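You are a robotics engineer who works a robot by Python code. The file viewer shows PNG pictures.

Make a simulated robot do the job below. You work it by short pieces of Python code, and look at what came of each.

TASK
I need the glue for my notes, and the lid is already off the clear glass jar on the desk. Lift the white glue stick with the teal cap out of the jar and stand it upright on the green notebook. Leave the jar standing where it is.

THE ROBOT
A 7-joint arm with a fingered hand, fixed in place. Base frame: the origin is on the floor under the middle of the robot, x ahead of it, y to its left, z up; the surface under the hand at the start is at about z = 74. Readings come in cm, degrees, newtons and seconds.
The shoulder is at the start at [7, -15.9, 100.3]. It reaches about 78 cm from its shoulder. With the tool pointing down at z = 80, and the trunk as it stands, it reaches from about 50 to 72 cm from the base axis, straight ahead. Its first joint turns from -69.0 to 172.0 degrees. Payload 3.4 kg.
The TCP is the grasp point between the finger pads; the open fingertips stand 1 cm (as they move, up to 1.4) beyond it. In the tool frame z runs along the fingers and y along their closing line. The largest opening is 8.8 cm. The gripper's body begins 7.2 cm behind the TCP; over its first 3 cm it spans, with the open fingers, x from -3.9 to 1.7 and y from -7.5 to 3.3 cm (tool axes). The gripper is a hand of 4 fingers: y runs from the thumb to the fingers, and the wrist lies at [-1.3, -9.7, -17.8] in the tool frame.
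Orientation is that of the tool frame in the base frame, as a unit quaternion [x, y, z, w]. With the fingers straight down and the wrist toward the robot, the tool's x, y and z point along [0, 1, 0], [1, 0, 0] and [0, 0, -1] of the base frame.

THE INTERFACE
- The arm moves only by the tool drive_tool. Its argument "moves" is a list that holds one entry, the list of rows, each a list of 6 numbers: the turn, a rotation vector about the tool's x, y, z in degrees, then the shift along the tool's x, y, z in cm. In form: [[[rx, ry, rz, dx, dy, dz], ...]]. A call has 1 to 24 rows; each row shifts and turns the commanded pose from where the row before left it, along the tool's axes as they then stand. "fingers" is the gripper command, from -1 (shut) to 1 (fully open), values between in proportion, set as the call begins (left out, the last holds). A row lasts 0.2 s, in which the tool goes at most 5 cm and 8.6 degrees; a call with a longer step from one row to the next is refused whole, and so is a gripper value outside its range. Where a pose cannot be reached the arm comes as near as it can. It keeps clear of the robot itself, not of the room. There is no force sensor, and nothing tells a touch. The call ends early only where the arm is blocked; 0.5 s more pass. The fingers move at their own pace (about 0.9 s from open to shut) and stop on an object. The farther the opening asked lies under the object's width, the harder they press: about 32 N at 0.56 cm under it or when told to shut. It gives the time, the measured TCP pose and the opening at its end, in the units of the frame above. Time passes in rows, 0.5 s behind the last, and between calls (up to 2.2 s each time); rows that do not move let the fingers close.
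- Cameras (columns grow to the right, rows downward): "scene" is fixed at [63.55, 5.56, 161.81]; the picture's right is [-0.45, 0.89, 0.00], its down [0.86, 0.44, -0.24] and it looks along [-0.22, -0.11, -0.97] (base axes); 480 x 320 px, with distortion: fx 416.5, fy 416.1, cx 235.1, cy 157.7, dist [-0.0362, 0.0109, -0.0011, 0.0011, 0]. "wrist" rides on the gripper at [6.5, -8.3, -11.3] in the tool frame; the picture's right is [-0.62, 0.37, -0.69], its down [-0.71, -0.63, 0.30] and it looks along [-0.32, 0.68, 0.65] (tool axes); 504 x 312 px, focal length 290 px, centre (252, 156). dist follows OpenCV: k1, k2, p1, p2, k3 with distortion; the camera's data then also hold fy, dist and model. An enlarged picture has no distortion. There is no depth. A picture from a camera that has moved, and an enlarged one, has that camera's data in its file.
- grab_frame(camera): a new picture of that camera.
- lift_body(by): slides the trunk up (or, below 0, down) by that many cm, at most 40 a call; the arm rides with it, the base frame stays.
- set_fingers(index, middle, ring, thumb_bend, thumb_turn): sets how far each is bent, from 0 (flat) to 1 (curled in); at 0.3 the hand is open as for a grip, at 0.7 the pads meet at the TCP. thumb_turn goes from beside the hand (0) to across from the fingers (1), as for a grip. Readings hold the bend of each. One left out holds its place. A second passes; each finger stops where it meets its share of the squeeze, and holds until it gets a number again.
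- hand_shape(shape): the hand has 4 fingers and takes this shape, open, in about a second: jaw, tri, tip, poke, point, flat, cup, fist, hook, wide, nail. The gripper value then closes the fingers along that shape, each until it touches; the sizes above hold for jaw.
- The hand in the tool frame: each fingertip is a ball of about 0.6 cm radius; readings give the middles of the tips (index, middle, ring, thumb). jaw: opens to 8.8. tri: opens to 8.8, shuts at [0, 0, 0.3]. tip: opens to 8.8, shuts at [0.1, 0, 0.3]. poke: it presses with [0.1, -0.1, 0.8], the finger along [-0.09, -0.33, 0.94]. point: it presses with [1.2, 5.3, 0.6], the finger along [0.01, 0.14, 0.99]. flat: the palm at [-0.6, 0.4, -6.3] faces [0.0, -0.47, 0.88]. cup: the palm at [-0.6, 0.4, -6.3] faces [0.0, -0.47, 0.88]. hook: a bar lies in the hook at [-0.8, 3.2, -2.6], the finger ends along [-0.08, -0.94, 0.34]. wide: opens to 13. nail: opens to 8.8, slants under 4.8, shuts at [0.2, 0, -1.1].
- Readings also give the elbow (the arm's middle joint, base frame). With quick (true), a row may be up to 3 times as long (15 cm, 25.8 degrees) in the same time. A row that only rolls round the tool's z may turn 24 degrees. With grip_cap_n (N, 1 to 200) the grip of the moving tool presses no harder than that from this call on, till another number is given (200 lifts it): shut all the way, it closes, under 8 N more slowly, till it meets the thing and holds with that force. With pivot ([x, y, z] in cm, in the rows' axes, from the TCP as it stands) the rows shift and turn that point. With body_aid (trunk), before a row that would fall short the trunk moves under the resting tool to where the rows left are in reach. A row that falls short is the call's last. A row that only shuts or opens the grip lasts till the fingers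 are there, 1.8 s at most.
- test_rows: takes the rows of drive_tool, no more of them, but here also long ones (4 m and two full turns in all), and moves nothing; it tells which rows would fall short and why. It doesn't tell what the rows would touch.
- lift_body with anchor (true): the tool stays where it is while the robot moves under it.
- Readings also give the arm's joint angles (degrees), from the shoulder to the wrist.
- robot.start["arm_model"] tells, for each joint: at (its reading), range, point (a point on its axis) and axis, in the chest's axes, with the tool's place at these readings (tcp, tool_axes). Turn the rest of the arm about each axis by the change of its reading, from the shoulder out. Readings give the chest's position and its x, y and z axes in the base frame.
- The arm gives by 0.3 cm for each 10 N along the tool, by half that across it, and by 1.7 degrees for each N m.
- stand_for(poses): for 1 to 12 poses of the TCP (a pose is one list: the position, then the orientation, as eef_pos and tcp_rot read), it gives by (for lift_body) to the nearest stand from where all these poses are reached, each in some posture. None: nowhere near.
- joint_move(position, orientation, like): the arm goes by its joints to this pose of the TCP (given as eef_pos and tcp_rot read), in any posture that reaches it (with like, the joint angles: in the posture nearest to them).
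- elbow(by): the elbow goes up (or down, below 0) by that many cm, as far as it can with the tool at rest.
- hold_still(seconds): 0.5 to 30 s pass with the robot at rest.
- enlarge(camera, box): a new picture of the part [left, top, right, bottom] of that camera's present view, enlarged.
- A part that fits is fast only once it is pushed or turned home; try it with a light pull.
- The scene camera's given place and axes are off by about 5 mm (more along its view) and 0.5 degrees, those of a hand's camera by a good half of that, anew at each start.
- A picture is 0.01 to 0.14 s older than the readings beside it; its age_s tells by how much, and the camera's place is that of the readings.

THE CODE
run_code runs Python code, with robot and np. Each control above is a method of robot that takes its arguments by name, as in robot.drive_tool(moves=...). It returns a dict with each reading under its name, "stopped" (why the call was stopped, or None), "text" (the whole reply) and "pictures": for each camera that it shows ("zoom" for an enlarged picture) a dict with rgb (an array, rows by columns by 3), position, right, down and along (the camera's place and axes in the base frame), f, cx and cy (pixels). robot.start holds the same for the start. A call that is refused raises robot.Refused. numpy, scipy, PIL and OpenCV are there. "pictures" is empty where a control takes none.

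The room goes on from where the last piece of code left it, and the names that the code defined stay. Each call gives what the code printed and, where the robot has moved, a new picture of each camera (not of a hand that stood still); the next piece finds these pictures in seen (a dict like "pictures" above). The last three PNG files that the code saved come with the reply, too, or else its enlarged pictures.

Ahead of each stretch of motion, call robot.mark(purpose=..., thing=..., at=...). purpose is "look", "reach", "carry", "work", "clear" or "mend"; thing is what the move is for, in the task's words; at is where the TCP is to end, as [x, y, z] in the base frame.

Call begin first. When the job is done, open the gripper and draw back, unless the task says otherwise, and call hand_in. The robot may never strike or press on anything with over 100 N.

Request:
begin()

```text
The code runs in /workdir/runs/start0.
clock: 0.0
eef_pos: [52.96, -14.62, 101.28]
tcp_rot: [0.707, 0.707, 0.0, -0.001]
grip_width: 8.76
shape: jaw
bend: [0.3, 0.3, 0.3, 0.3, 0.97]
fingertips: [[0.53, 4.91, 0.24], [-0.88, 4.96, 0.3], [-2.3, 5.01, 0.0], [-0.01, -5.05, 0.18]]
joint angles: [164.7, 24.4, 21.0, 101.0, -50.8, -42.1, 36.5]
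elbow: [16.71, -26.62, 124.32]
trunk travel left (down, up): [-62.5, 21.5]
chest position: [0.1, -0.11, 100.27]
chest axes: [[1.0, -0.0002, -0.0004], [0.0002, 1.0, 0.0011], [0.0004, -0.0011, 1.0]]
at 0 s; pictures: scene, wrist
```

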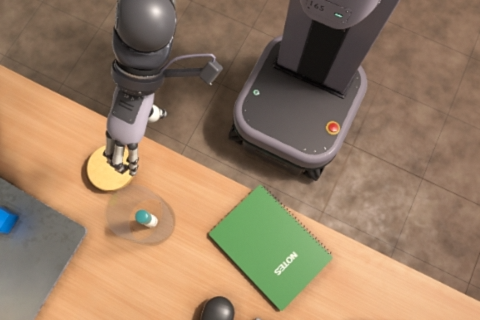

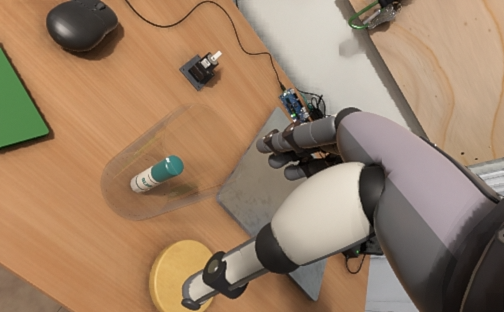

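```python
import numpy as np, cv2
from PIL import Image
s=robot.start
print({k:v for k,v in s.items() if k not in('pictures','text')})
for c,p in s['pictures'].items():
    print(c,{k:v for k,v in p.items() if k!='rgb'})
z1=robot.enlarge(camera='scene',box=[90,160,210,260])
print({k:v for k,v in z1['pictures']['zoom'].items() if k!='rgb'}, z1['pictures']['zoom']['rgb'].shape)
z2=robot.enlarge(camera='wrist',box=[80,90,250,240])
print({k:v for k,v in z2['pictures']['zoom'].items() if k!='rgb'}, z2['pictures']['zoom']['rgb'].shape)
```

```text
{'stopped': None, 'clock': 0.0, 'eef_pos': [52.96, -14.62, 101.28], 'tcp_rot': [0.707, 0.707, 0.0, -0.001], 'grip_width': 8.76, 'shape': 'jaw', 'bend': [0.3, 0.3, 0.3, 0.3, 0.97], 'fingertips': [[0.53, 4.91, 0.24], [-0.88, 4.96, 0.3], [-2.3, 5.01, 0.0], [-0.01, -5.05, 0.18]], 'joint angles': [164.7, 24.4, 21.0, 101.0, -50.8, -42.1, 36.5], 'elbow': [16.71, -26.62, 124.32], 'trunk travel left (down, up)': [-62.5, 21.5], 'chest position': [0.1, -0.11, 100.27], 'chest axes': [[1.0, -0.0002, -0.0004], [0.0002, 1.0, 0.0011], [0.0004, -0.0011, 1.0]], 'arm_model': {'at': [164.72, 24.42, 21.03, 101.02, -50.76, -42.1, 36.52], 'range': [[-66.0, 170.0], [-23.0, 147.0], [-147.0, 147.0], [2.0, 144.0], [-164.0, 164.0], [-115.0, 115.0], [-172.0, 172.0]], 'point': [[6.96, -9.11, 0.04], [6.96, -15.77, 0.05], [8.97, -19.23, 7.42], [16.34, -26.37, 24.34], [25.73, -23.62, 24.23], [43.15, -15.68, 18.89], [46.45, -15.67, 14.49]], 'axis': [[0.0, -1.0, 0.0011], [0.9648, -0.0003, -0.2631], [0.2396, -0.4124, 0.8789], [-0.2447, 0.8504, 0.4658], [0.8764, 0.3995, -0.2689], [0.476, -0.8031, 0.3583], [0.6015, 0.0001, -0.7989]], 'slides': [False, False, False, False, False, False, False], 'tcp': [52.82, -14.42, 1.1], 'tool_axes': [[-0.0007, 1.0, -0.0005], [1.0, 0.0007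, -0.0004], [-0.0004, -0.0005, -1.0]]}}
scene {'position': array([ 63.55,   5.56, 161.81]), 'right': array([-0.4522,  0.8919,  0.    ]), 'down': array([ 0.865 ,  0.4386, -0.2437]), 'along': array([-0.2173, -0.1102, -0.9699]), 'f': 416.5, 'cx': 235.1, 'cy': 157.7, 'fy': 416.1, 'dist': array([-0.0362,  0.0109, -0.0011,  0.0011,  0.    ]), 'model': 'radial', 'age_s': 0.016}
wrist {'position': array([ 44.53,  -8.11, 112.53]), 'right': array([ 0.3706, -0.6202,  0.6914]), 'down': array([-0.6296, -0.7151, -0.304 ]), 'along': array([ 0.6829, -0.3226, -0.6554]), 'f': 290.0, 'cx': 252.0, 'cy': 156.0, 'age_s': 0.021}
{'position': array([ 63.55,   5.56, 161.81]), 'right': array([-0.4522,  0.8919,  0.    ]), 'down': array([ 0.865 ,  0.4386, -0.2437]), 'along': array([-0.2173, -0.1102, -0.9699]), 'f': 1320.0, 'cx': 511.6, 'cy': -7.5, 'age_s': 0.016} (320, 480, 3)
{'position': array([ 44.53,  -8.11, 112.53]), 'right': array([ 0.3706, -0.6202,  0.6914]), 'down': array([-0.6296, -0.7151, -0.304 ]), 'along': array([ 0.6829, -0.3226, -0.6554]), 'f': 603.3, 'cx': 433.0, 'cy': 137.3, 'age_s': 0.021} (312, 504, 3)
at 0 s; pictures: 002_zoom.png, 003_zoom.png
```

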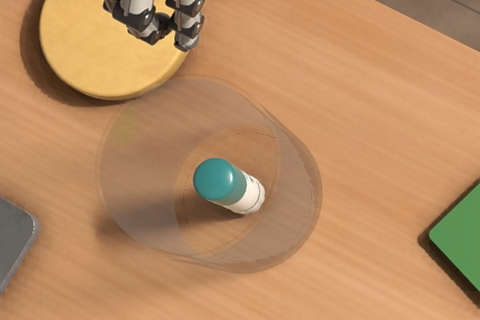

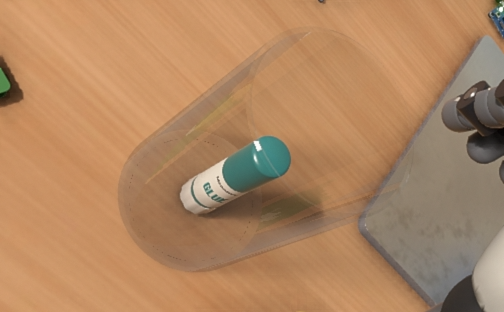

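```python
def zoom(cam,box,name=None,scale=2):
    z=robot.enlarge(camera=cam,box=box)['pictures']['zoom']
    if name:
        im=Image.fromarray(z['rgb']); im=im.resize((im.width*scale,im.height*scale),Image.BICUBIC); im.save(name)
    return z
def ray(p,u,v):
    if 'dist' in p and p.get('dist') is not None:
        K=np.array([[p['f'],0,p['cx']],[0,p.get('fy',p['f']),p['cy']],[0,0,1.]])
        x,y=cv2.undistortPoints(np.array([[[u,v]]],float),K,np.array(p['dist']))[0,0]
    else:
        x=(u-p['cx'])/p['f']; y=(v-p['cy'])/p['f']
    d=p['along']+x*p['right']+y*p['down']
    return np.array(p['position'],float),d/np.linalg.norm(d)
def proj(p,X):
    X=np.atleast_2d(X)-p['position']
    c=np.c_[X@p['right'],X@p['down'],X@p['along']]
    if 'dist' in p and p.get('dist') is not None:
        K=np.array([[p['f'],0,p['cx']],[0,p.get('fy',p['f']),p['cy']],[0,0,1.]])
        return cv2.projectPoints(c,np.zeros(3),np.zeros(3),K,np.array(p['dist']))[0][:,0]
    return np.c_[p['cx']+p['f']*c[:,0]/c[:,2],p['cy']+p['f']*c[:,1]/c[:,2]]
def onz(p,u,v,z):
    o,d=ray(p,u,v); return o+d*(z-o[2])/d[2]
def tri(*obs):
    A=np.zeros((3,3));b=np.zeros(3);rs=[]
    for p,u,v in obs:
        o,d=ray(p,u,v);M=np.eye(3)-np.outer(d,d);A+=M;b+=M@o;rs.append((o,M))
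    X=np.linalg.solve(A,b)
    return X,[float(np.linalg.norm(M@(X-o))) for o,M in rs]
zs=zoom('scene',[97,175,187,255],'zs.png')
zw=zoom('wrist',[90,90,240,230],'zw.png')
zn=zoom('scene',[195,170,345,320],'zn.png')
```

```text
at 0 s; pictures: zs.png, zw.png, zn.png
```

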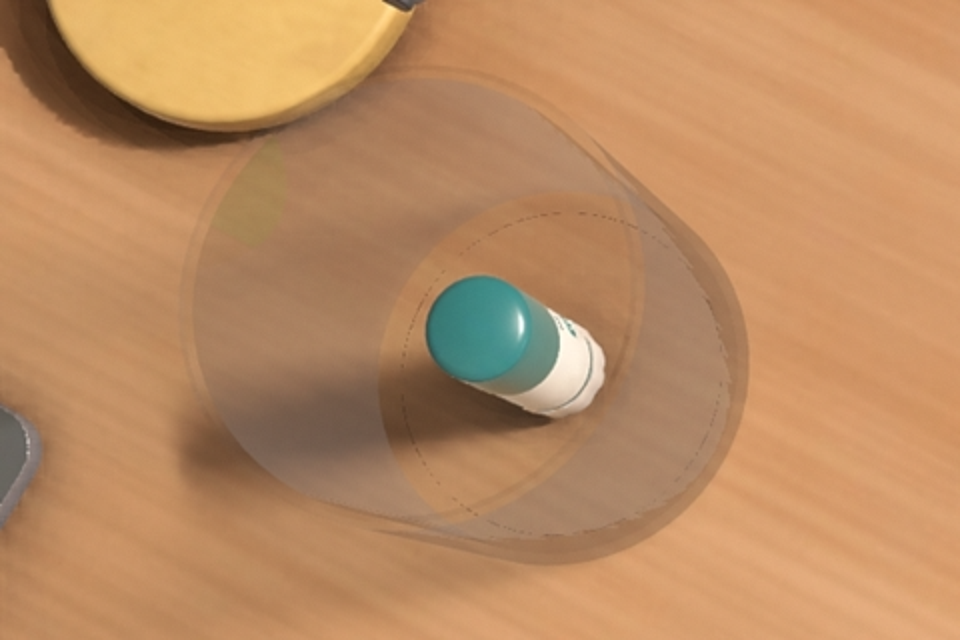

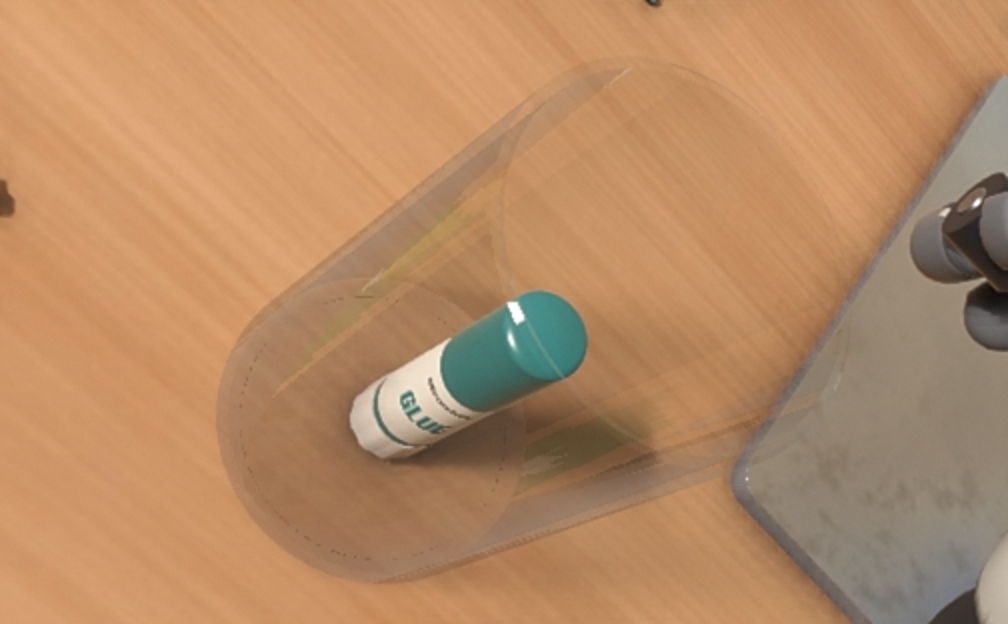

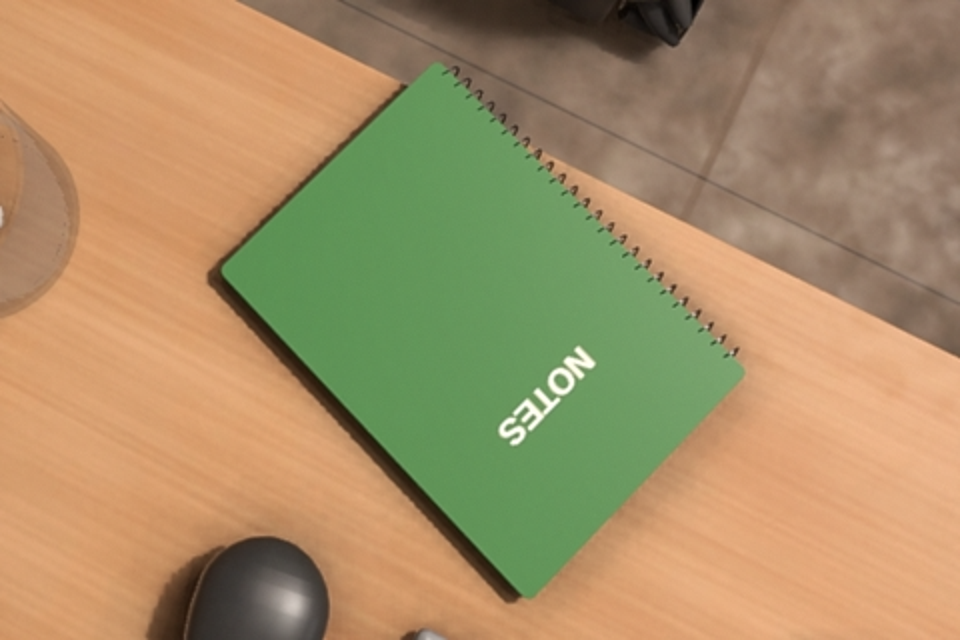

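```python
def h(u): return (u+0.5)/2-0.5
print('top',tri((zs,h(478),h(328)),(zw,h(547),h(335))))
print('jar floor',tri((zs,h(565),h(373)),(zw,h(375),h(428))))
print('nb corner',tri((zn,h(221),h(270)),(robot.start['pictures']['wrist'],50,133)))
print('laptop corner',tri((zs,h(40),h(455)),(zw,h(735),h(482))))
from scipy.optimize import least_squares
def circ(c,r,n=360):
    t=np.linspace(0,2*np.pi,n);return np.c_[c[0]+r*np.cos(t),c[1]+r*np.sin(t),np.full(n,c[2])]
def fitcirc(obs,x0):
    def res(x):
        out=[]
        for p,pts in obs:
            for u,v in pts:
                X=onz(p,h(u),h(v),x[2]); out.append(np.hypot(*(X[:2]-x[:2]))-x[3])
        return out
    r=least_squares(res,x0);return r.x,np.round(r.fun,2)
rim,e=fitcirc([(zs,[(181,300),(200,215),(420,66),(520,88),(600,145),(648,280),(620,405),(540,495),(215,415),(290,490)]),(zw,[(490,220),(510,135),(625,57),(700,70),(780,130),(850,330),(835,390),(545,370),(640,445)])],[58,-15,88,5])
print('rim',rim,e)
flo,e=fitcirc([(zs,[(402,375),(430,285),(500,230),(570,212),(650,232),(715,310),(727,375),(700,460),(620,522),(540,533),(470,505),(420,445)]),(zw,[(240,420),(255,360),(300,315),(365,296),(400,300),(265,505),(320,548),(370,560),(430,550),(500,480)])],[58,-15,75,5])
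print('floor',flo,e)
base,e=fitcirc([(zs,[(748,370),(730,285),(720,465),(650,540),(560,565)]),(zw,[(217,420),(235,345),(240,505),(300,562),(370,582)])],[58,-15,75,5])
print('base',base,e)
top,e=fitcirc([(zs,[(426,330),(478,276),(440,294),(440,364),(478,381),(531,328)]),(zw,[(540,291),(587,340),(572,303),(575,372)])],[58,-15,83,1])
print('cap',top,e)
for uv in [(221,270),(438,62),(746,371),(527,599)]:
    print(onz(zn,h(uv[0]),h(uv[1]),75))
```

```text
top (array([ 64.07789012, -14.17015115,  83.04953974]), [0.1566151761138502, 0.1566151761138542])
jar floor (array([ 64.14713745, -14.15749287,  72.21974751]), [0.15188364317333866, 0.1518836431733367])
nb corner (array([60.99432524, -2.12033302, 73.68448155]), [0.2177109321358313, 0.21771093213583856])
laptop corner (array([ 72.29767921, -25.61518659,  72.69891575]), [0.3011013634212444, 0.3011013634212495])
rim [ 63.95314273 -14.04176381  89.86271926   5.02492982] [-0.03 -0.04 -0.09 -0.09  0.05  0.13  0.27  0.33 -0.14 -0.13 -0.1  -0.26
 -0.23 -0.07  0.03  0.15  0.19  0.02  0.01]
floor [ 64.09439793 -14.11321438  72.67689073   4.30230691] [-0.11 -0.08 -0.18 -0.09  0.02  0.12  0.22  0.27  0.13  0.04 -0.09 -0.17
 -0.23 -0.23 -0.21 -0.04  0.05 -0.03  0.04  0.08  0.15  0.33]
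base [ 64.21198144 -14.23391621  73.50200639   5.26085122] [ 0.1   0.01  0.09  0.11 -0.09 -0.1  -0.2   0.05  0.06 -0.03]
cap [ 64.05596103 -14.11148344  83.1037138    1.2594695 ] [-0.12 -0.09 -0.13 -0.07  0.06  0.1  -0.15  0.14  0.07  0.19]
[60.9351905  -1.81409532 75.        ]
[46.94191916  3.09139189 75.        ]
[53.77343143 22.87270937 75.        ]
[67.8523453  17.92050758 75.        ]
at 0 s; pictures: none, as the robot has not moved
```

```python
from scipy.spatial.transform import Rotation as Rot
def pose(r): return np.array(r['eef_pos'],float),Rot.from_quat(r['tcp_rot']).as_matrix()
def draw(p,name,pts=(),curves=(),scale=2):
    im=cv2.resize(np.ascontiguousarray(p['rgb']),None,fx=scale,fy=scale,interpolation=cv2.INTER_CUBIC)
    f=lambda X:(proj(p,X)+0.5)*scale-0.5
    for c in curves:
        for q in f(c): cv2.circle(im,tuple(int(round(a)) for a in q),1,(0,0,255),-1)
    for X in pts:
        q=f(X)[0]; cv2.drawMarker(im,tuple(int(round(a)) for a in q),(255,0,0),cv2.MARKER_CROSS,10,1)
    Image.fromarray(im).save(name)
P0,R0=pose(robot.start)
tips=[P0+R0@np.array(t) for t in robot.start['fingertips']]
zh=zoom('scene',[80,70,200,190]); draw(zh,'a.png',tips+[P0])
zh2=zoom('wrist',[170,90,504,312]); draw(zh2,'b.png',tips+[P0])
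draw(robot.start['pictures']['scene'],'c.png',tips)
```

```text
at 0 s; pictures: a.png, b.png, c.png
```

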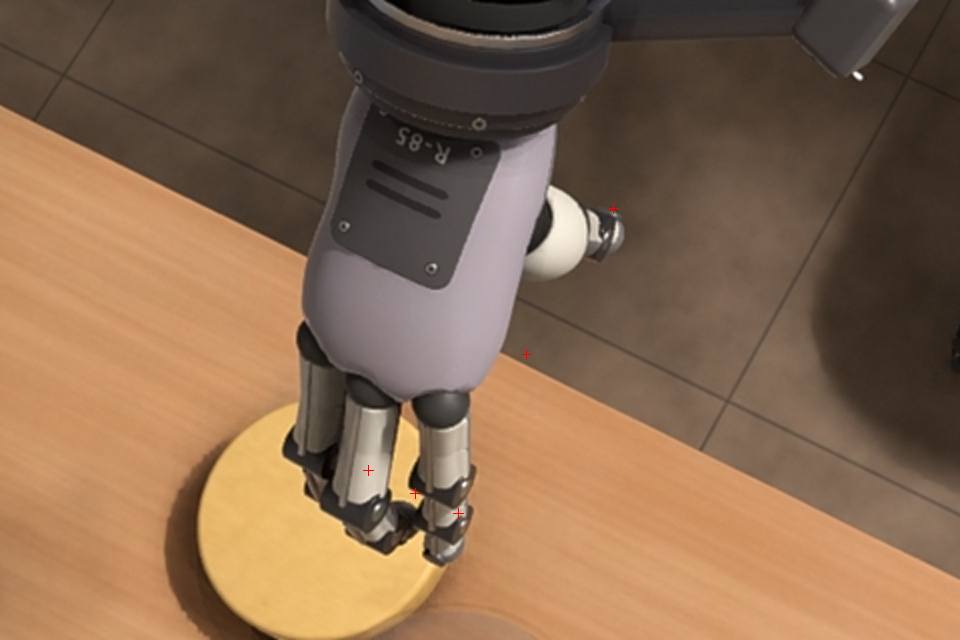

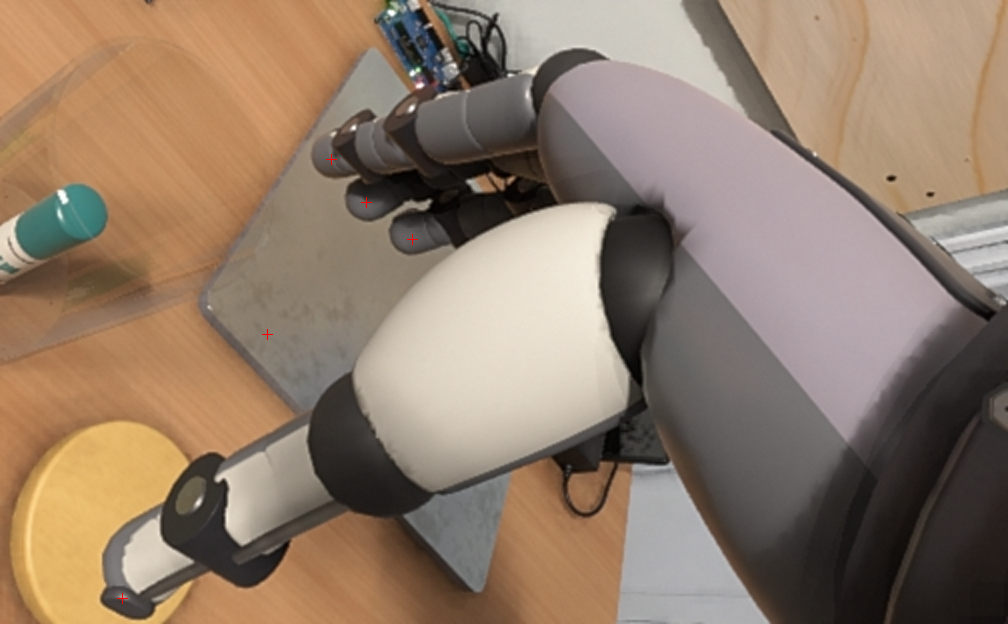

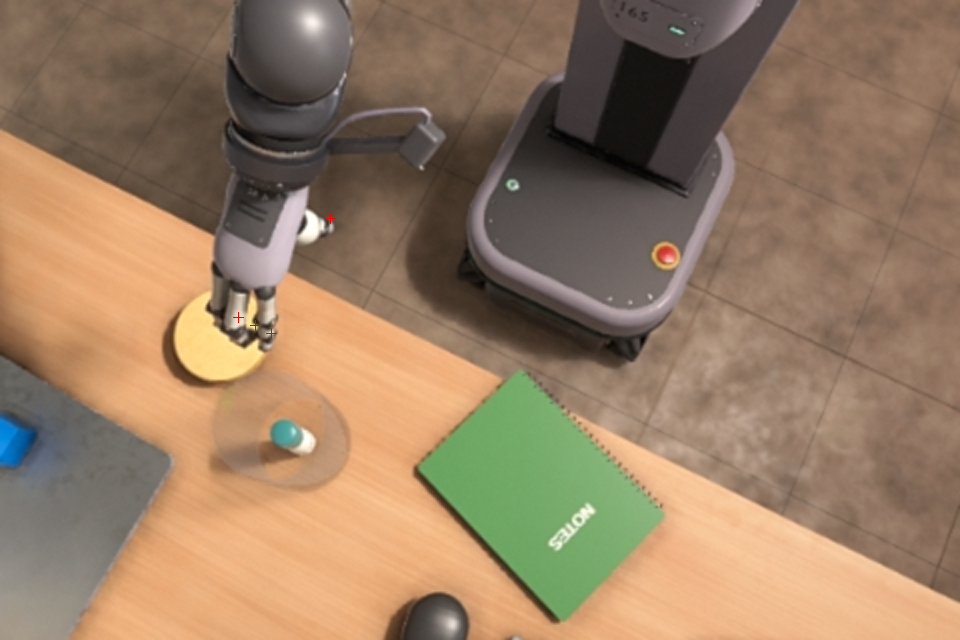

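```python
za=zoom('scene',[100,140,160,180]); draw(za,'a.png',tips)
zb=zoom('scene',[135,100,180,130]); draw(zb,'b.png',tips)
zc=zoom('wrist',[0,0,240,160]); draw(zc,'c.png')
for z in (za,zb,zc): print(z['f'],z['cx'],z['cy'])
print([np.round((proj(za,t)[0]+.5)*2-.5) for t in tips],np.round((proj(zb,tips[3])[0]+.5)*2-.5))
print([np.round((proj(zh2,t)[0]+.5)*2-.5) for t in tips])
```

```text
3302.7 1076.3 141.0
4424.0 1066.1 614.7
565.6 491.4 304.2
[array([568., 418.]), array([438., 358.]), array([298., 290.]), array([1033., -495.])] [633. 189.]
[array([331., 159.]), array([366., 202.]), array([412., 239.]), array([122., 598.])]
at 0 s; pictures: a.png, b.png, c.png
```

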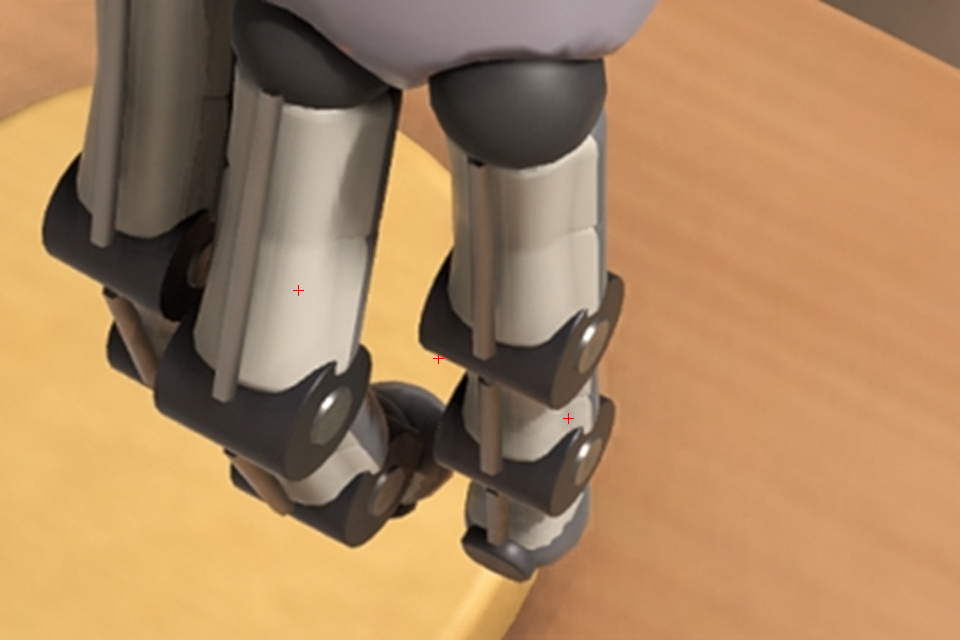

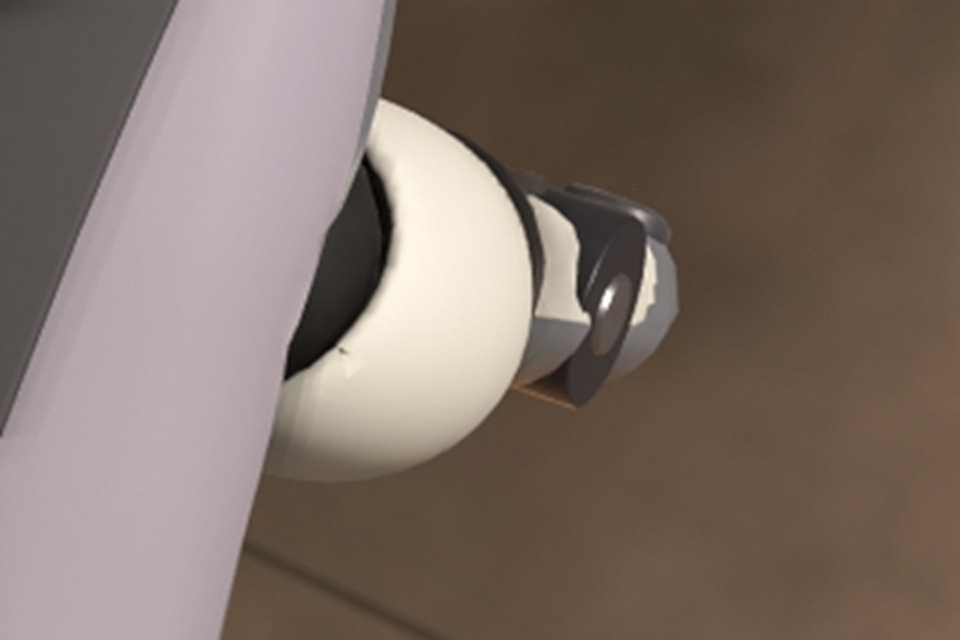

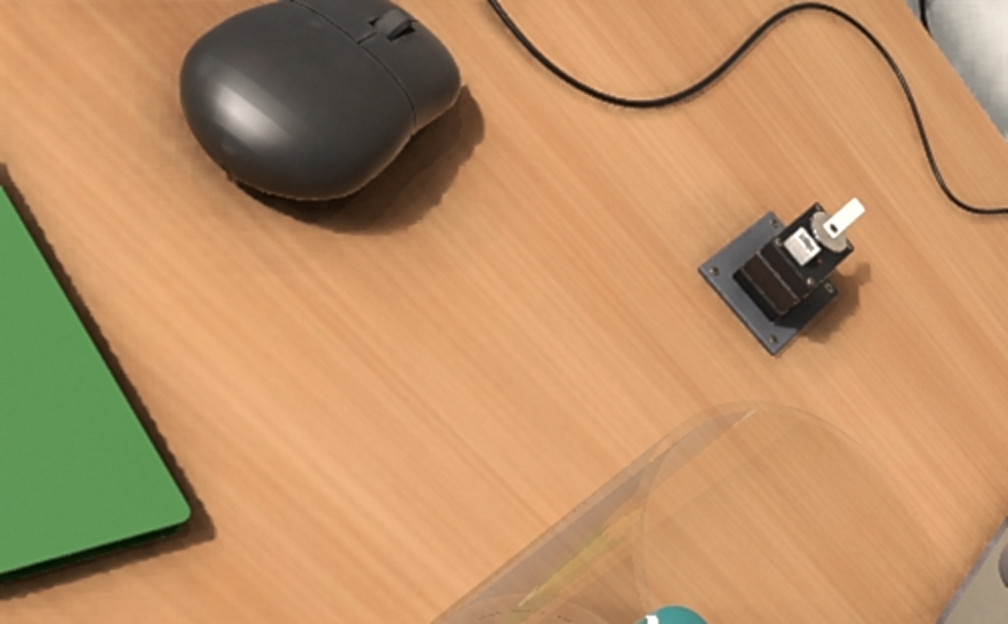

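```python
def corr(p,c,R=None):
    # c: 3 shift (cm), 3 rot (deg) in the camera's own axes
    M=np.c_[p['right'],p['down'],p['along']]
    U,_,Vt=np.linalg.svd(M);M=U@Vt
    q=dict(p);q['position']=p['position']+M@c[:3]
    M2=M@Rot.from_rotvec(np.radians(c[3:])).as_matrix()
    q['right'],q['down'],q['along']=M2.T
    q['isw']=p.get('isw')
    return q
for z in (zw,zh2,zc): z['isw']=True
known=[(za,526,505,tips[0],6),(za,397,440,tips[1],8),(zb,596,298,tips[3],12),
       (zh2,335,153,tips[0],3),(zh2,370,197,tips[1],3),(zh2,414,231,tips[2],3),(zh2,136,575,tips[3],8)]
circs={'rim':[(zs,[(181,300),(200,215),(420,66),(520,88),(600,145),(648,280),(620,405),(540,495),(215,415),(290,490)]),(zw,[(490,220),(510,135),(625,57),(700,70),(780,130),(850,330),(835,390),(545,370),(640,445)])],
'floor':[(zs,[(402,375),(430,285),(500,230),(570,212),(650,232),(715,310),(727,375),(700,460),(620,522),(540,533),(470,505),(420,445)]),(zw,[(240,420),(255,360),(300,315),(365,296),(400,300),(265,505),(320,548),(370,560),(430,550),(500,480)])],
'cap':[(zs,[(426,330),(478,276),(440,294),(440,364),(478,381),(531,328)]),(zw,[(540,291),(587,340),(572,303),(575,372)])]}
shared={'nb':[(zn,219,271),(zc,192,517)],'lap':[(zs,40,455),(zw,735,482)]}
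def BA(x,verbose=False):
    cs,cw=x[:6],x[6:12];out=[]
    C=lambda p:corr(p,cw if p.get('isw') else cs)
    out+=list(cs[:3]/np.array([.4,.4,.7]))+list(cs[3:]/.4)+list(cw[:3]/.25)+list(cw[3:]/.25)
    for p,u,v,X,s in known:
        out+=list(((proj(C(p),X)[0]+.5)*2-.5-[u,v])/s)
    i=12
    for k,obs in circs.items():
        c=x[i:i+4];i+=4
        for p,pts in obs:
            q=C(p)
            for u,v in pts:
                X=onz(q,h(u),h(v),c[2]); out.append((np.hypot(*(X[:2]-c[:2]))-c[3])/.1)
    out+=list((x[12:14]-x[16:18])/.05)
    for k,obs in shared.items():
        X=x[i:i+3];i+=3
        for p,u,v in obs: out+=list(((proj(C(p),X)[0]+.5)*2-.5-[u,v])/4)
    return np.array(out)
x0=np.r_[np.zeros(12),rim,flo,top,61,-2,74,72,-25,73]
r=least_squares(BA,x0);x=r.x
sd=np.sqrt(np.diag(np.linalg.inv(r.jac.T@r.jac)))
np.set_printoptions(precision=2,suppress=True,linewidth=150)
print(x[:6],x[6:12]);print(x[12:24].reshape(3,4),sd[12:24].reshape(3,4));print(x[24:]);print(r.fun)
cs,cw=x[:6],x[6:12]
```

```text
[ 0.19 -0.34  0.91  0.39 -0.05  0.14] [-0.06  0.14 -0.48  0.04 -0.21  0.06]
[[ 62.97 -13.87  90.62   4.91]
 [ 62.97 -13.87  74.34   4.19]
 [ 63.01 -13.94  84.19   1.21]] [[0.09 0.07 0.16 0.04]
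 [0.11 0.09 0.34 0.04]
 [0.11 0.09 0.24 0.04]]
[ 59.98  -2.2   75.32  71.02 -25.12  73.97]
[ 0.47 -0.86  1.3   0.97 -0.13  0.36 -0.25  0.55 -1.92  0.16 -0.83  0.26  0.84  0.08  0.28  0.65 -0.35 -1.03  0.26  0.31  0.12 -0.26  0.26  0.57
  0.04 -0.21  1.02  1.27  0.25 -0.5   0.23  0.16  1.15  1.83 -0.76 -1.4  -0.09 -1.2  -0.96  0.1   0.15 -0.42 -0.14  0.11 -0.79  0.6   1.   -0.41
 -0.24 -0.12 -0.24  0.43  0.92  0.07 -0.13 -0.58 -0.52 -0.42 -0.32 -0.56  0.    0.25  0.66  0.22 -0.25 -0.55  0.18  0.25  0.03  0.32 -0.14  0.09
 -0.1  -0.07 -0.52  0.33 -0.19  0.04  0.02  0.22 -0.    0.1   0.04 -0.19 -0.15 -0.26 -0.23]
at 0 s; pictures: none, as the robot has not moved
```

```python
S=lambda p:corr(p,cs); W=lambda p:corr(p,cw)
def T(*o):
    X,e=tri(*[(p,h(u),h(v)) for p,u,v in o]); return R0.T@(X-P0),np.round(e,2)
print('index PIP cap',T((S(za),593,345),(W(zh2),405,108)))
print('index DIP cap',T((S(za),585,463),(W(zh2),345,130)))
print('index MCP',T((S(za),518,82),(W(zh2),574,88)))
print('thumb IP cap',T((S(zb),610,315),(W(zh2),193,492)))
print('thumb meta',T((S(zb),345,290),(W(zh2),490,350)))
def onx(p,u,v,xx):
    o,d=ray(p,h(u),h(v));o=R0.T@(o-P0);d=R0.T@d;return o+d*(xx-o[0])/d[0]
for n,uv in dict(thMCP=(372,442),thCMC=(620,300),thIP=(225,520),meta=(490,350)).items():
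    print(n,[onx(W(zh2),*uv,xx) for xx in (0,-.3,.3)])
for n,uv,xx in [('midPIP',(330,415),-.3),('midDIP',(388,492),-.3),('ringPIP',(200,265),-2.2)]:
    print(n,onx(S(za),*uv,xx))
def onzt(p,u,v,zz):
    o,d=ray(p,h(u),h(v));o=R0.T@(o-P0);d=R0.T@d;return o+d*(zz-o[2])/d[2]
for n,uv in dict(iM=(441,405),mM=(370,385),rM=(320,340)).items():
    print(n,[onzt(S(zh),*uv,zz) for zz in (-6.5,-7.2,-8)])
for n,uv in dict(iP=(520,340),mP=(262,400),rP=(130,240)).items():
    print(n,[onzt(S(za),*uv,zz) for zz in (-3,-3.5,-4)])
b=[np.hypot(*(onz(W(zw),h(u),h(v),74.2)[:2]-x[12:14])) for u,v in [(217,420),(235,345),(240,505),(300,562),(370,582)]];print(b)
b=[np.hypot(*(onz(S(zs),h(u),h(v),74.2)[:2]-x[12:14])) for u,v in [(748,370),(730,285),(720,465),(650,540),(560,565)]];print(b)
zr=zoom('scene',[100,180,180,250])
g=zr['rgb'].astype(float); g=cv2.GaussianBlur(g,(0,0),0.8); lo=cv2.GaussianBlur(g,(0,0),12)
e=dict(zr); e['rgb']=np.clip(128+(g-lo)*9,0,255).astype(np.uint8)
draw(S(e),'a.png',curves=[circ(x[12:15],4.9,40),circ(x[12:15],4.6,40)])
g=zw['rgb'].astype(float); g=cv2.GaussianBlur(g,(0,0),0.6); lo=cv2.GaussianBlur(g,(0,0),12)
e=dict(zw); e['rgb']=np.clip(128+(g-lo)*9,0,255).astype(np.uint8)
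draw(W(e),'b.png',curves=[circ(x[12:15],4.9,40),circ(x[12:15],4.6,40)])
```

```text
index PIP cap (array([ 1.34,  3.67, -2.92]), array([0.01, 0.01]))
index DIP cap (array([ 1.14,  4.44, -0.81]), array([0.03, 0.03]))
index MCP (array([ 0.88,  2.4 , -6.52]), array([0.07, 0.07]))
thumb IP cap (array([ 0.9 , -4.42, -1.79]), array([0.02, 0.02]))
thumb meta (array([ 0.74, -2.72, -6.12]), array([0.03, 0.03]))
thMCP [array([ 0.  , -3.16, -3.83]), array([-0.3 , -2.9 , -3.48]), array([ 0.3 , -3.42, -4.18])]
thCMC [array([ 0.  , -1.5 , -7.19]), array([-0.3 , -1.17, -7.  ]), array([ 0.3 , -1.83, -7.38])]
thIP [array([ 0.  , -4.23, -1.4 ]), array([-0.3 , -4.02, -0.95]), array([ 0.3 , -4.44, -1.86])]
meta [array([ 0.  , -1.89, -5.4 ]), array([-0.3 , -1.58, -5.13]), array([ 0.3 , -2.21, -5.68])]
midPIP [-0.3  5.3 -3.3]
midDIP [-0.3   5.49 -0.98]
ringPIP [-2.2   4.6  -2.85]
iM [array([ 0.86,  2.47, -6.5 ]), array([ 1.11,  2.57, -7.2 ]), array([ 1.4 ,  2.68, -8.  ])]
mM [array([-1.01,  2.82, -6.5 ]), array([-0.73,  2.92, -7.2 ]), array([-0.41,  3.02, -8.  ])]
rM [array([-2.75,  2.37, -6.5 ]), array([-2.45,  2.47, -7.2 ]), array([-2.1 ,  2.58, -8.  ])]
iP [array([ 0.75,  3.93, -3.  ]), array([ 0.92,  3.98, -3.5 ]), array([ 1.09,  4.03, -4.  ])]
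mP [array([-1.01,  5.43, -3.  ]), array([-0.83,  5.46, -3.5 ]), array([-0.64,  5.5 , -4.  ])]
rP [array([-2.82,  4.69, -3.  ]), array([-2.61,  4.74, -3.5 ]), array([-2.41,  4.79, -4.  ])]
[np.float64(4.721156855741264), np.float64(4.819314429874516), np.float64(4.766572172932863), np.float64(4.7844828425513635), np.float64(4.789140058659531)]
[np.float64(4.756654047495038), np.float64(4.770829561509928), np.float64(4.773048942553974), np.float64(4.936569728974841), np.float64(4.955792784802643)]
at 0 s; pictures: a.png, b.png
```

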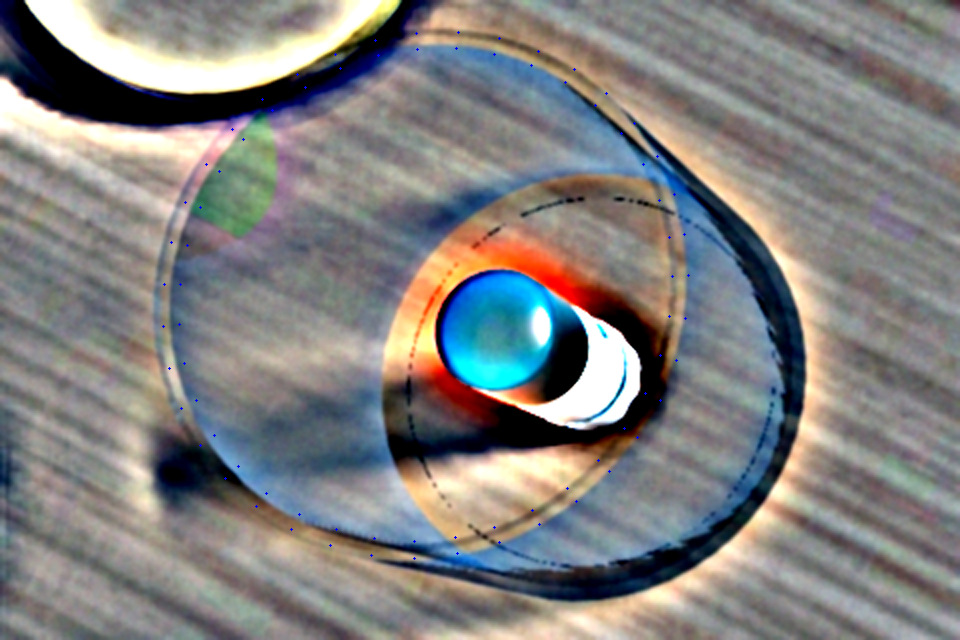

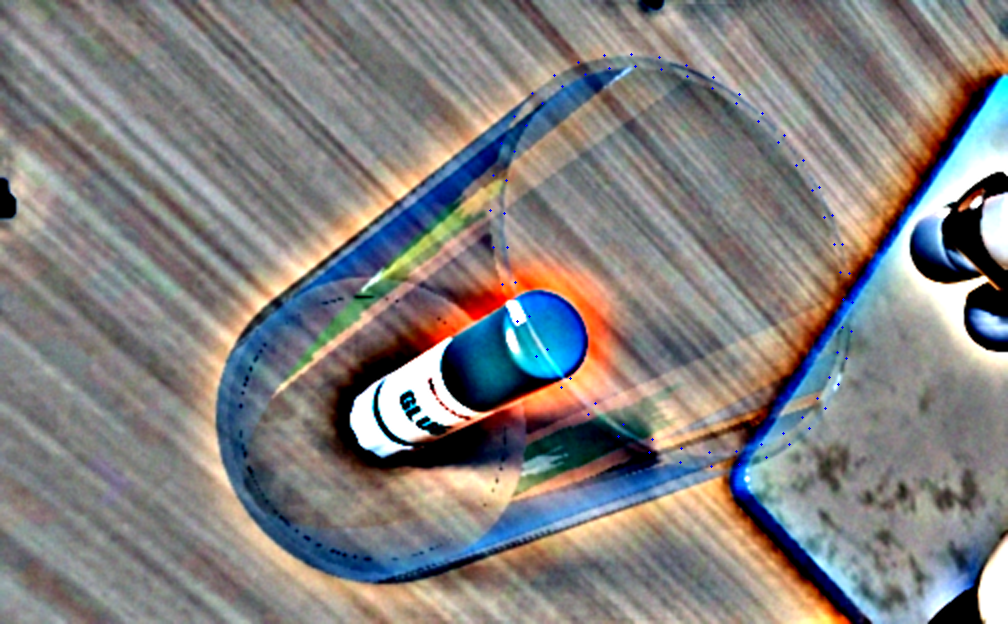

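```python
def Rtilt(ax,ay,yaw=0):
    # ax, ay: slope of the vertical (downward) in tool x, y
    d=np.array([ax,ay,1.]);d/=np.linalg.norm(d)
    Rd=Rot.from_euler('z',yaw,degrees=True).as_matrix()@np.array([[0,1,0],[1,0,0],[0,0,-1.]])
    k=np.cross(d,[0,0,1.]);s=np.linalg.norm(k)
    A=Rot.from_rotvec(k/s*np.arcsin(s)).as_matrix() if s>1e-9 else np.eye(3)
    return Rd@A
def rows_from(P,R,poses):
    rows=[]
    for P1,R1 in poses:
        rows.append([float(a) for a in np.r_[np.degrees(Rot.from_matrix(R.T@R1).as_rotvec()),R.T@(P1-P)]]);P,R=P1,R1
    return rows
def line(P,R,P1,R1,n,ease=True):
    rv=Rot.from_matrix(R.T@R1).as_rotvec();out=[]
    for i in range(1,n+1):
        s=i/n
        if ease: s=0.5*s+0.5*(3*s*s-2*s**3)
        out.append((P+(np.array(P1)-P)*s,R@Rot.from_rotvec(rv*s).as_matrix()))
    return out
Rg=Rtilt(0.08,-0.04)
print(Rg, Rg.T@[0,0,-1])
nbc=np.array([onz(S(zn),h(u),h(v),75.3) for u,v in [(219,271),(438,60),(748,371),(527,601)]]);print(nbc,nbc.mean(0))
way=[(np.array(p),Rg) for p in [(62.8,-13.9,94),(62.8,-13.9,83.5),(62.8,-13.9,103),(57,9,100),(57,9,84.5),(57,9,97)]]
t=robot.test_rows(moves=[rows_from(P0,R0,way)]);print(t['text'])
```

```text
[[ 0.    1.    0.04]
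 [ 1.    0.   -0.08]
 [-0.08  0.04 -1.  ]] [ 0.08 -0.04  1.  ]
[[59.99 -2.24 75.3 ]
 [45.99  2.66 75.3 ]
 [52.85 22.3  75.3 ]
 [66.86 17.33 75.3 ]] [56.42 10.01 75.3 ]
every row is in reach
fingertips at the last pose, as now bent (base frame): [[61.8, 9.6, 96.9], [61.9, 8.2, 97.0], [61.9, 6.8, 97.4], [51.9, 9.1, 96.7]]
at 0 s; pictures: scene, wrist
```

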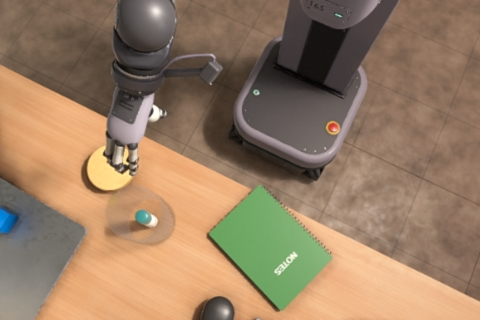

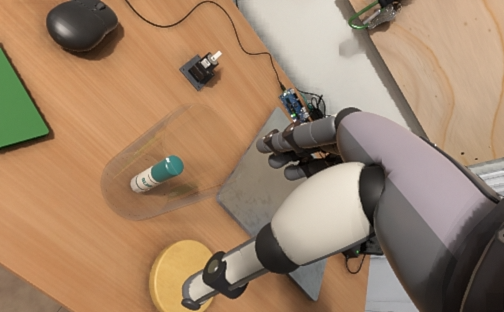

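```python
def show(r): print({k:r[k] for k in ('stopped','clock','eef_pos','tcp_rot','grip_width','bend','fingertips','joint angles')})
Ph=np.array([62.9,-13.8,94.0])
robot.mark(purpose='reach',thing='white glue stick with the teal cap',at=[float(a) for a in Ph])
r=robot.hand_shape(shape='tri');show(r)
P,R=pose(r)
r1=robot.drive_tool(moves=[rows_from(P,R,line(P,R,Ph,Rg,7))],fingers=-0.16);show(r1)
P1,R1=pose(r1)
tips1=[P1+R1@np.array(t) for t in r1['fingertips']]
s1=zoom('scene',[70,140,190,260]);draw(S(s1),'a.png',tips1)
w1=zoom('wrist',[110,80,420,312]);w1['isw']=True;draw(W(w1),'b.png',tips1+[x[20:23]],[circ(x[12:15],4.85,60),circ(x[20:23],1.25,20)])
```

```text
{'stopped': None, 'clock': 0.9, 'eef_pos': [52.96, -14.63, 101.32], 'tcp_rot': [0.707, 0.707, 0.001, -0.002], 'grip_width': 8.62, 'bend': [0.31, 0.3, 0.93, 0.3, 0.97], 'fingertips': [[0.72, 4.87, 0.2], [-0.74, 4.91, 0.35], [-2.15, -0.59, -4.42], [-0.01, -5.05, 0.18]], 'joint angles': [164.7, 24.5, 21.1, 101.0, -50.7, -42.2, 36.4]}
{'stopped': None, 'clock': 3.5, 'eef_pos': [62.77, -13.68, 93.89], 'tcp_rot': [0.706, 0.706, -0.016, 0.043], 'grip_width': 3.7, 'bend': [0.54, 0.53, 0.95, 0.53, 1.0], 'fingertips': [[0.7, 2.36, 0.31], [-0.7, 2.45, 0.37], [-2.07, -0.58, -4.64], [-0.06, -2.55, 0.22]], 'joint angles': [143.0, 13.3, 19.9, 82.3, -53.2, -33.5, 36.9]}
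at 3 s; pictures: scene, wrist, a.png, b.png
```

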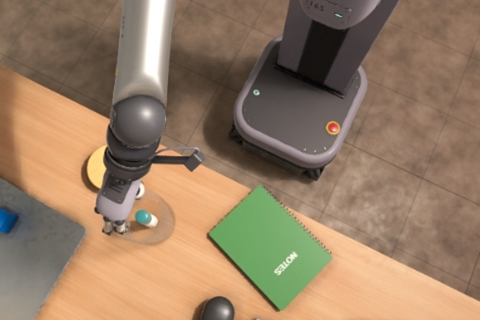

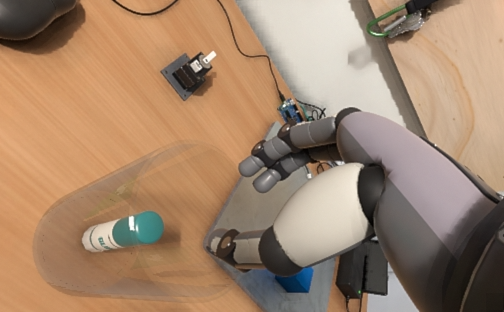

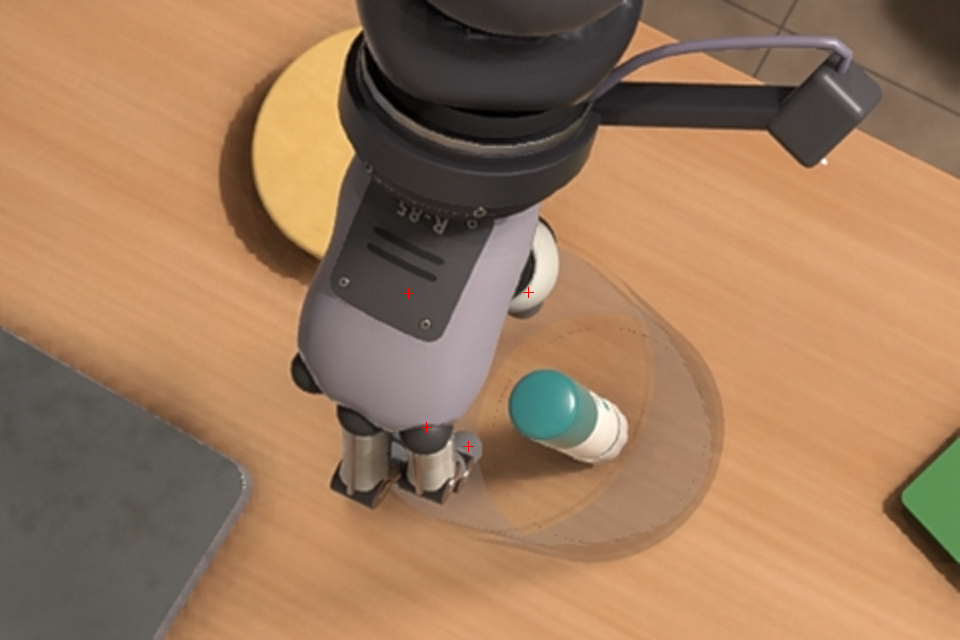

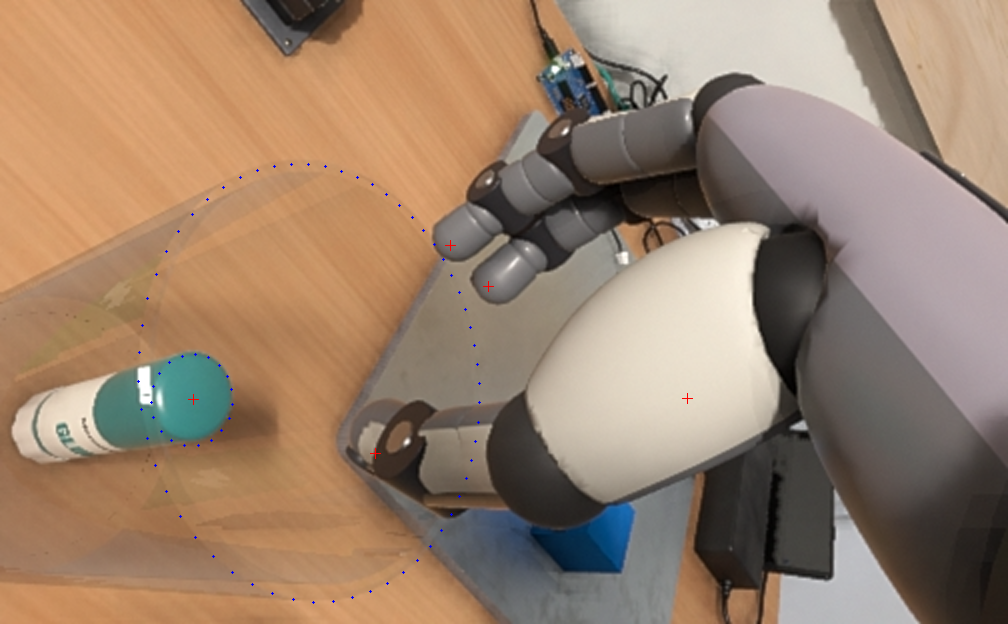

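```python
s2=zoom('scene',[90,195,150,245]);draw(S(s2),'a.png',tips1)
w2=zoom('wrist',[225,100,365,200]);w2['isw']=True;draw(W(w2),'b.png',tips1)
w3=zoom('wrist',[190,160,400,290]);w3['isw']=True;draw(W(w3),'c.png',tips1)
print(w1['position'],w2['position'],r1['pictures']['wrist']['position'],s2['f'],w2['f'],w3['f'])
```

```text
Traceback (most recent call last):
  File "code10", line 5, in <module>
    print(w1['position'],w2['position'],r1['pictures']['wrist']['position'],s2['f'],w2['f'],w3['f'])
                                        ~~~~~~~~~~~~~~^^^^^^^^^
KeyError: 'wrist'
at 3 s; pictures: a.png, b.png, c.png
```

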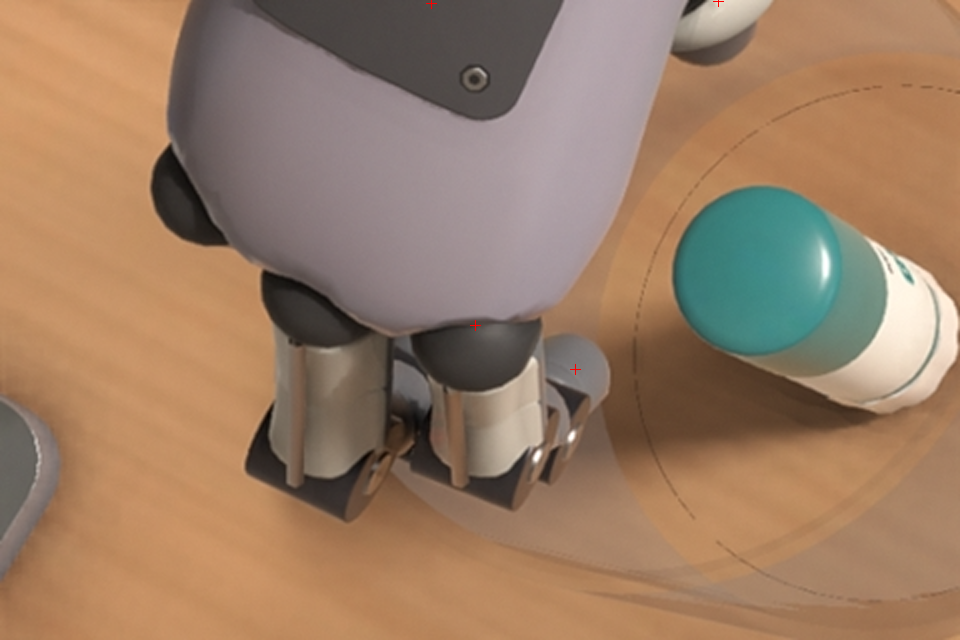

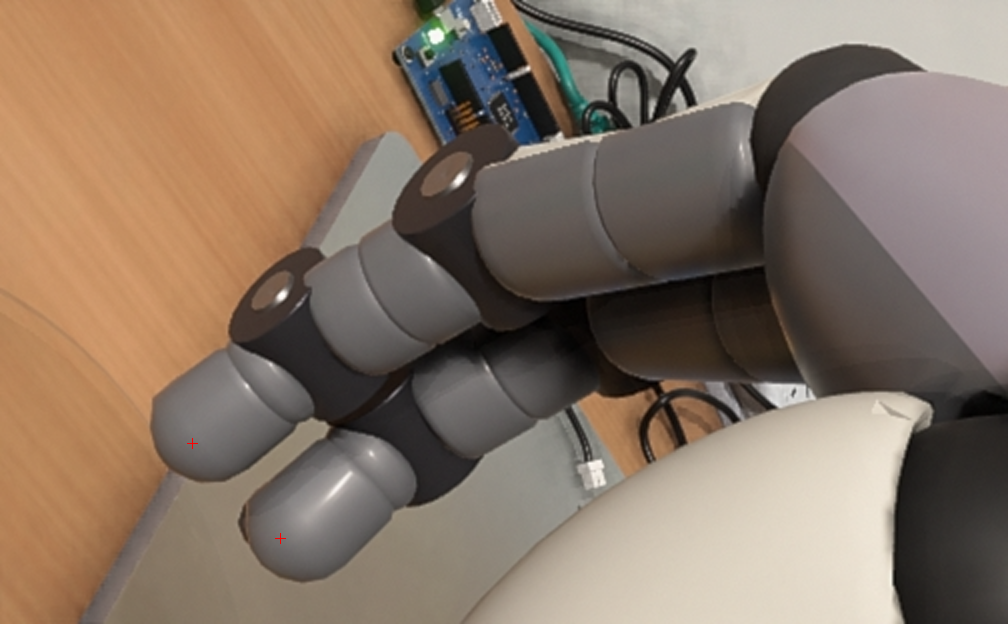

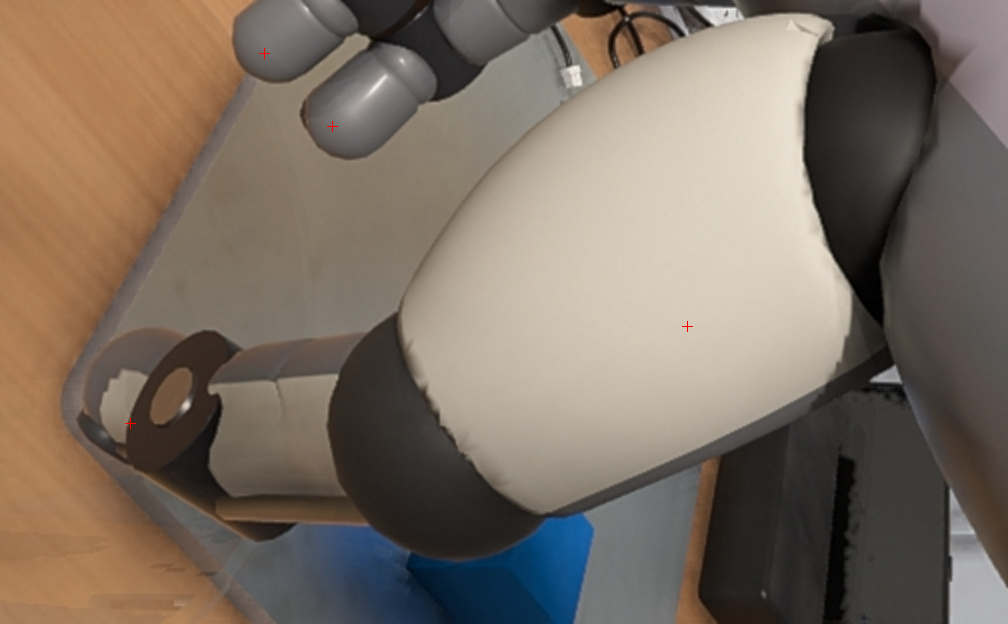

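```python
def enh(z,gain=7):
    g=z['rgb'].astype(float); g=cv2.GaussianBlur(g,(0,0),0.6); lo=cv2.GaussianBlur(g,(0,0),12)
    e=dict(z); e['rgb']=np.clip(128+(g-lo)*gain,0,255).astype(np.uint8);return e
w4=zoom('wrist',[20,135,270,312]);w4['isw']=True;draw(enh(w4),'a.png')
w5=zoom('wrist',[70,195,180,265]);w5['isw']=True;draw(w5,'b.png')
w6=zoom('wrist',[150,40,230,110]);w6['isw']=True;draw(w6,'c.png')
print(w1['position'],w2['position'],s2['f'],w2['f'],w3['f'])
```

```text
[ 54.02  -6.21 104.38] [ 54.02  -6.21 104.38] 2633.5 905.0 696.1
at 3 s; pictures: a.png, b.png, c.png
```

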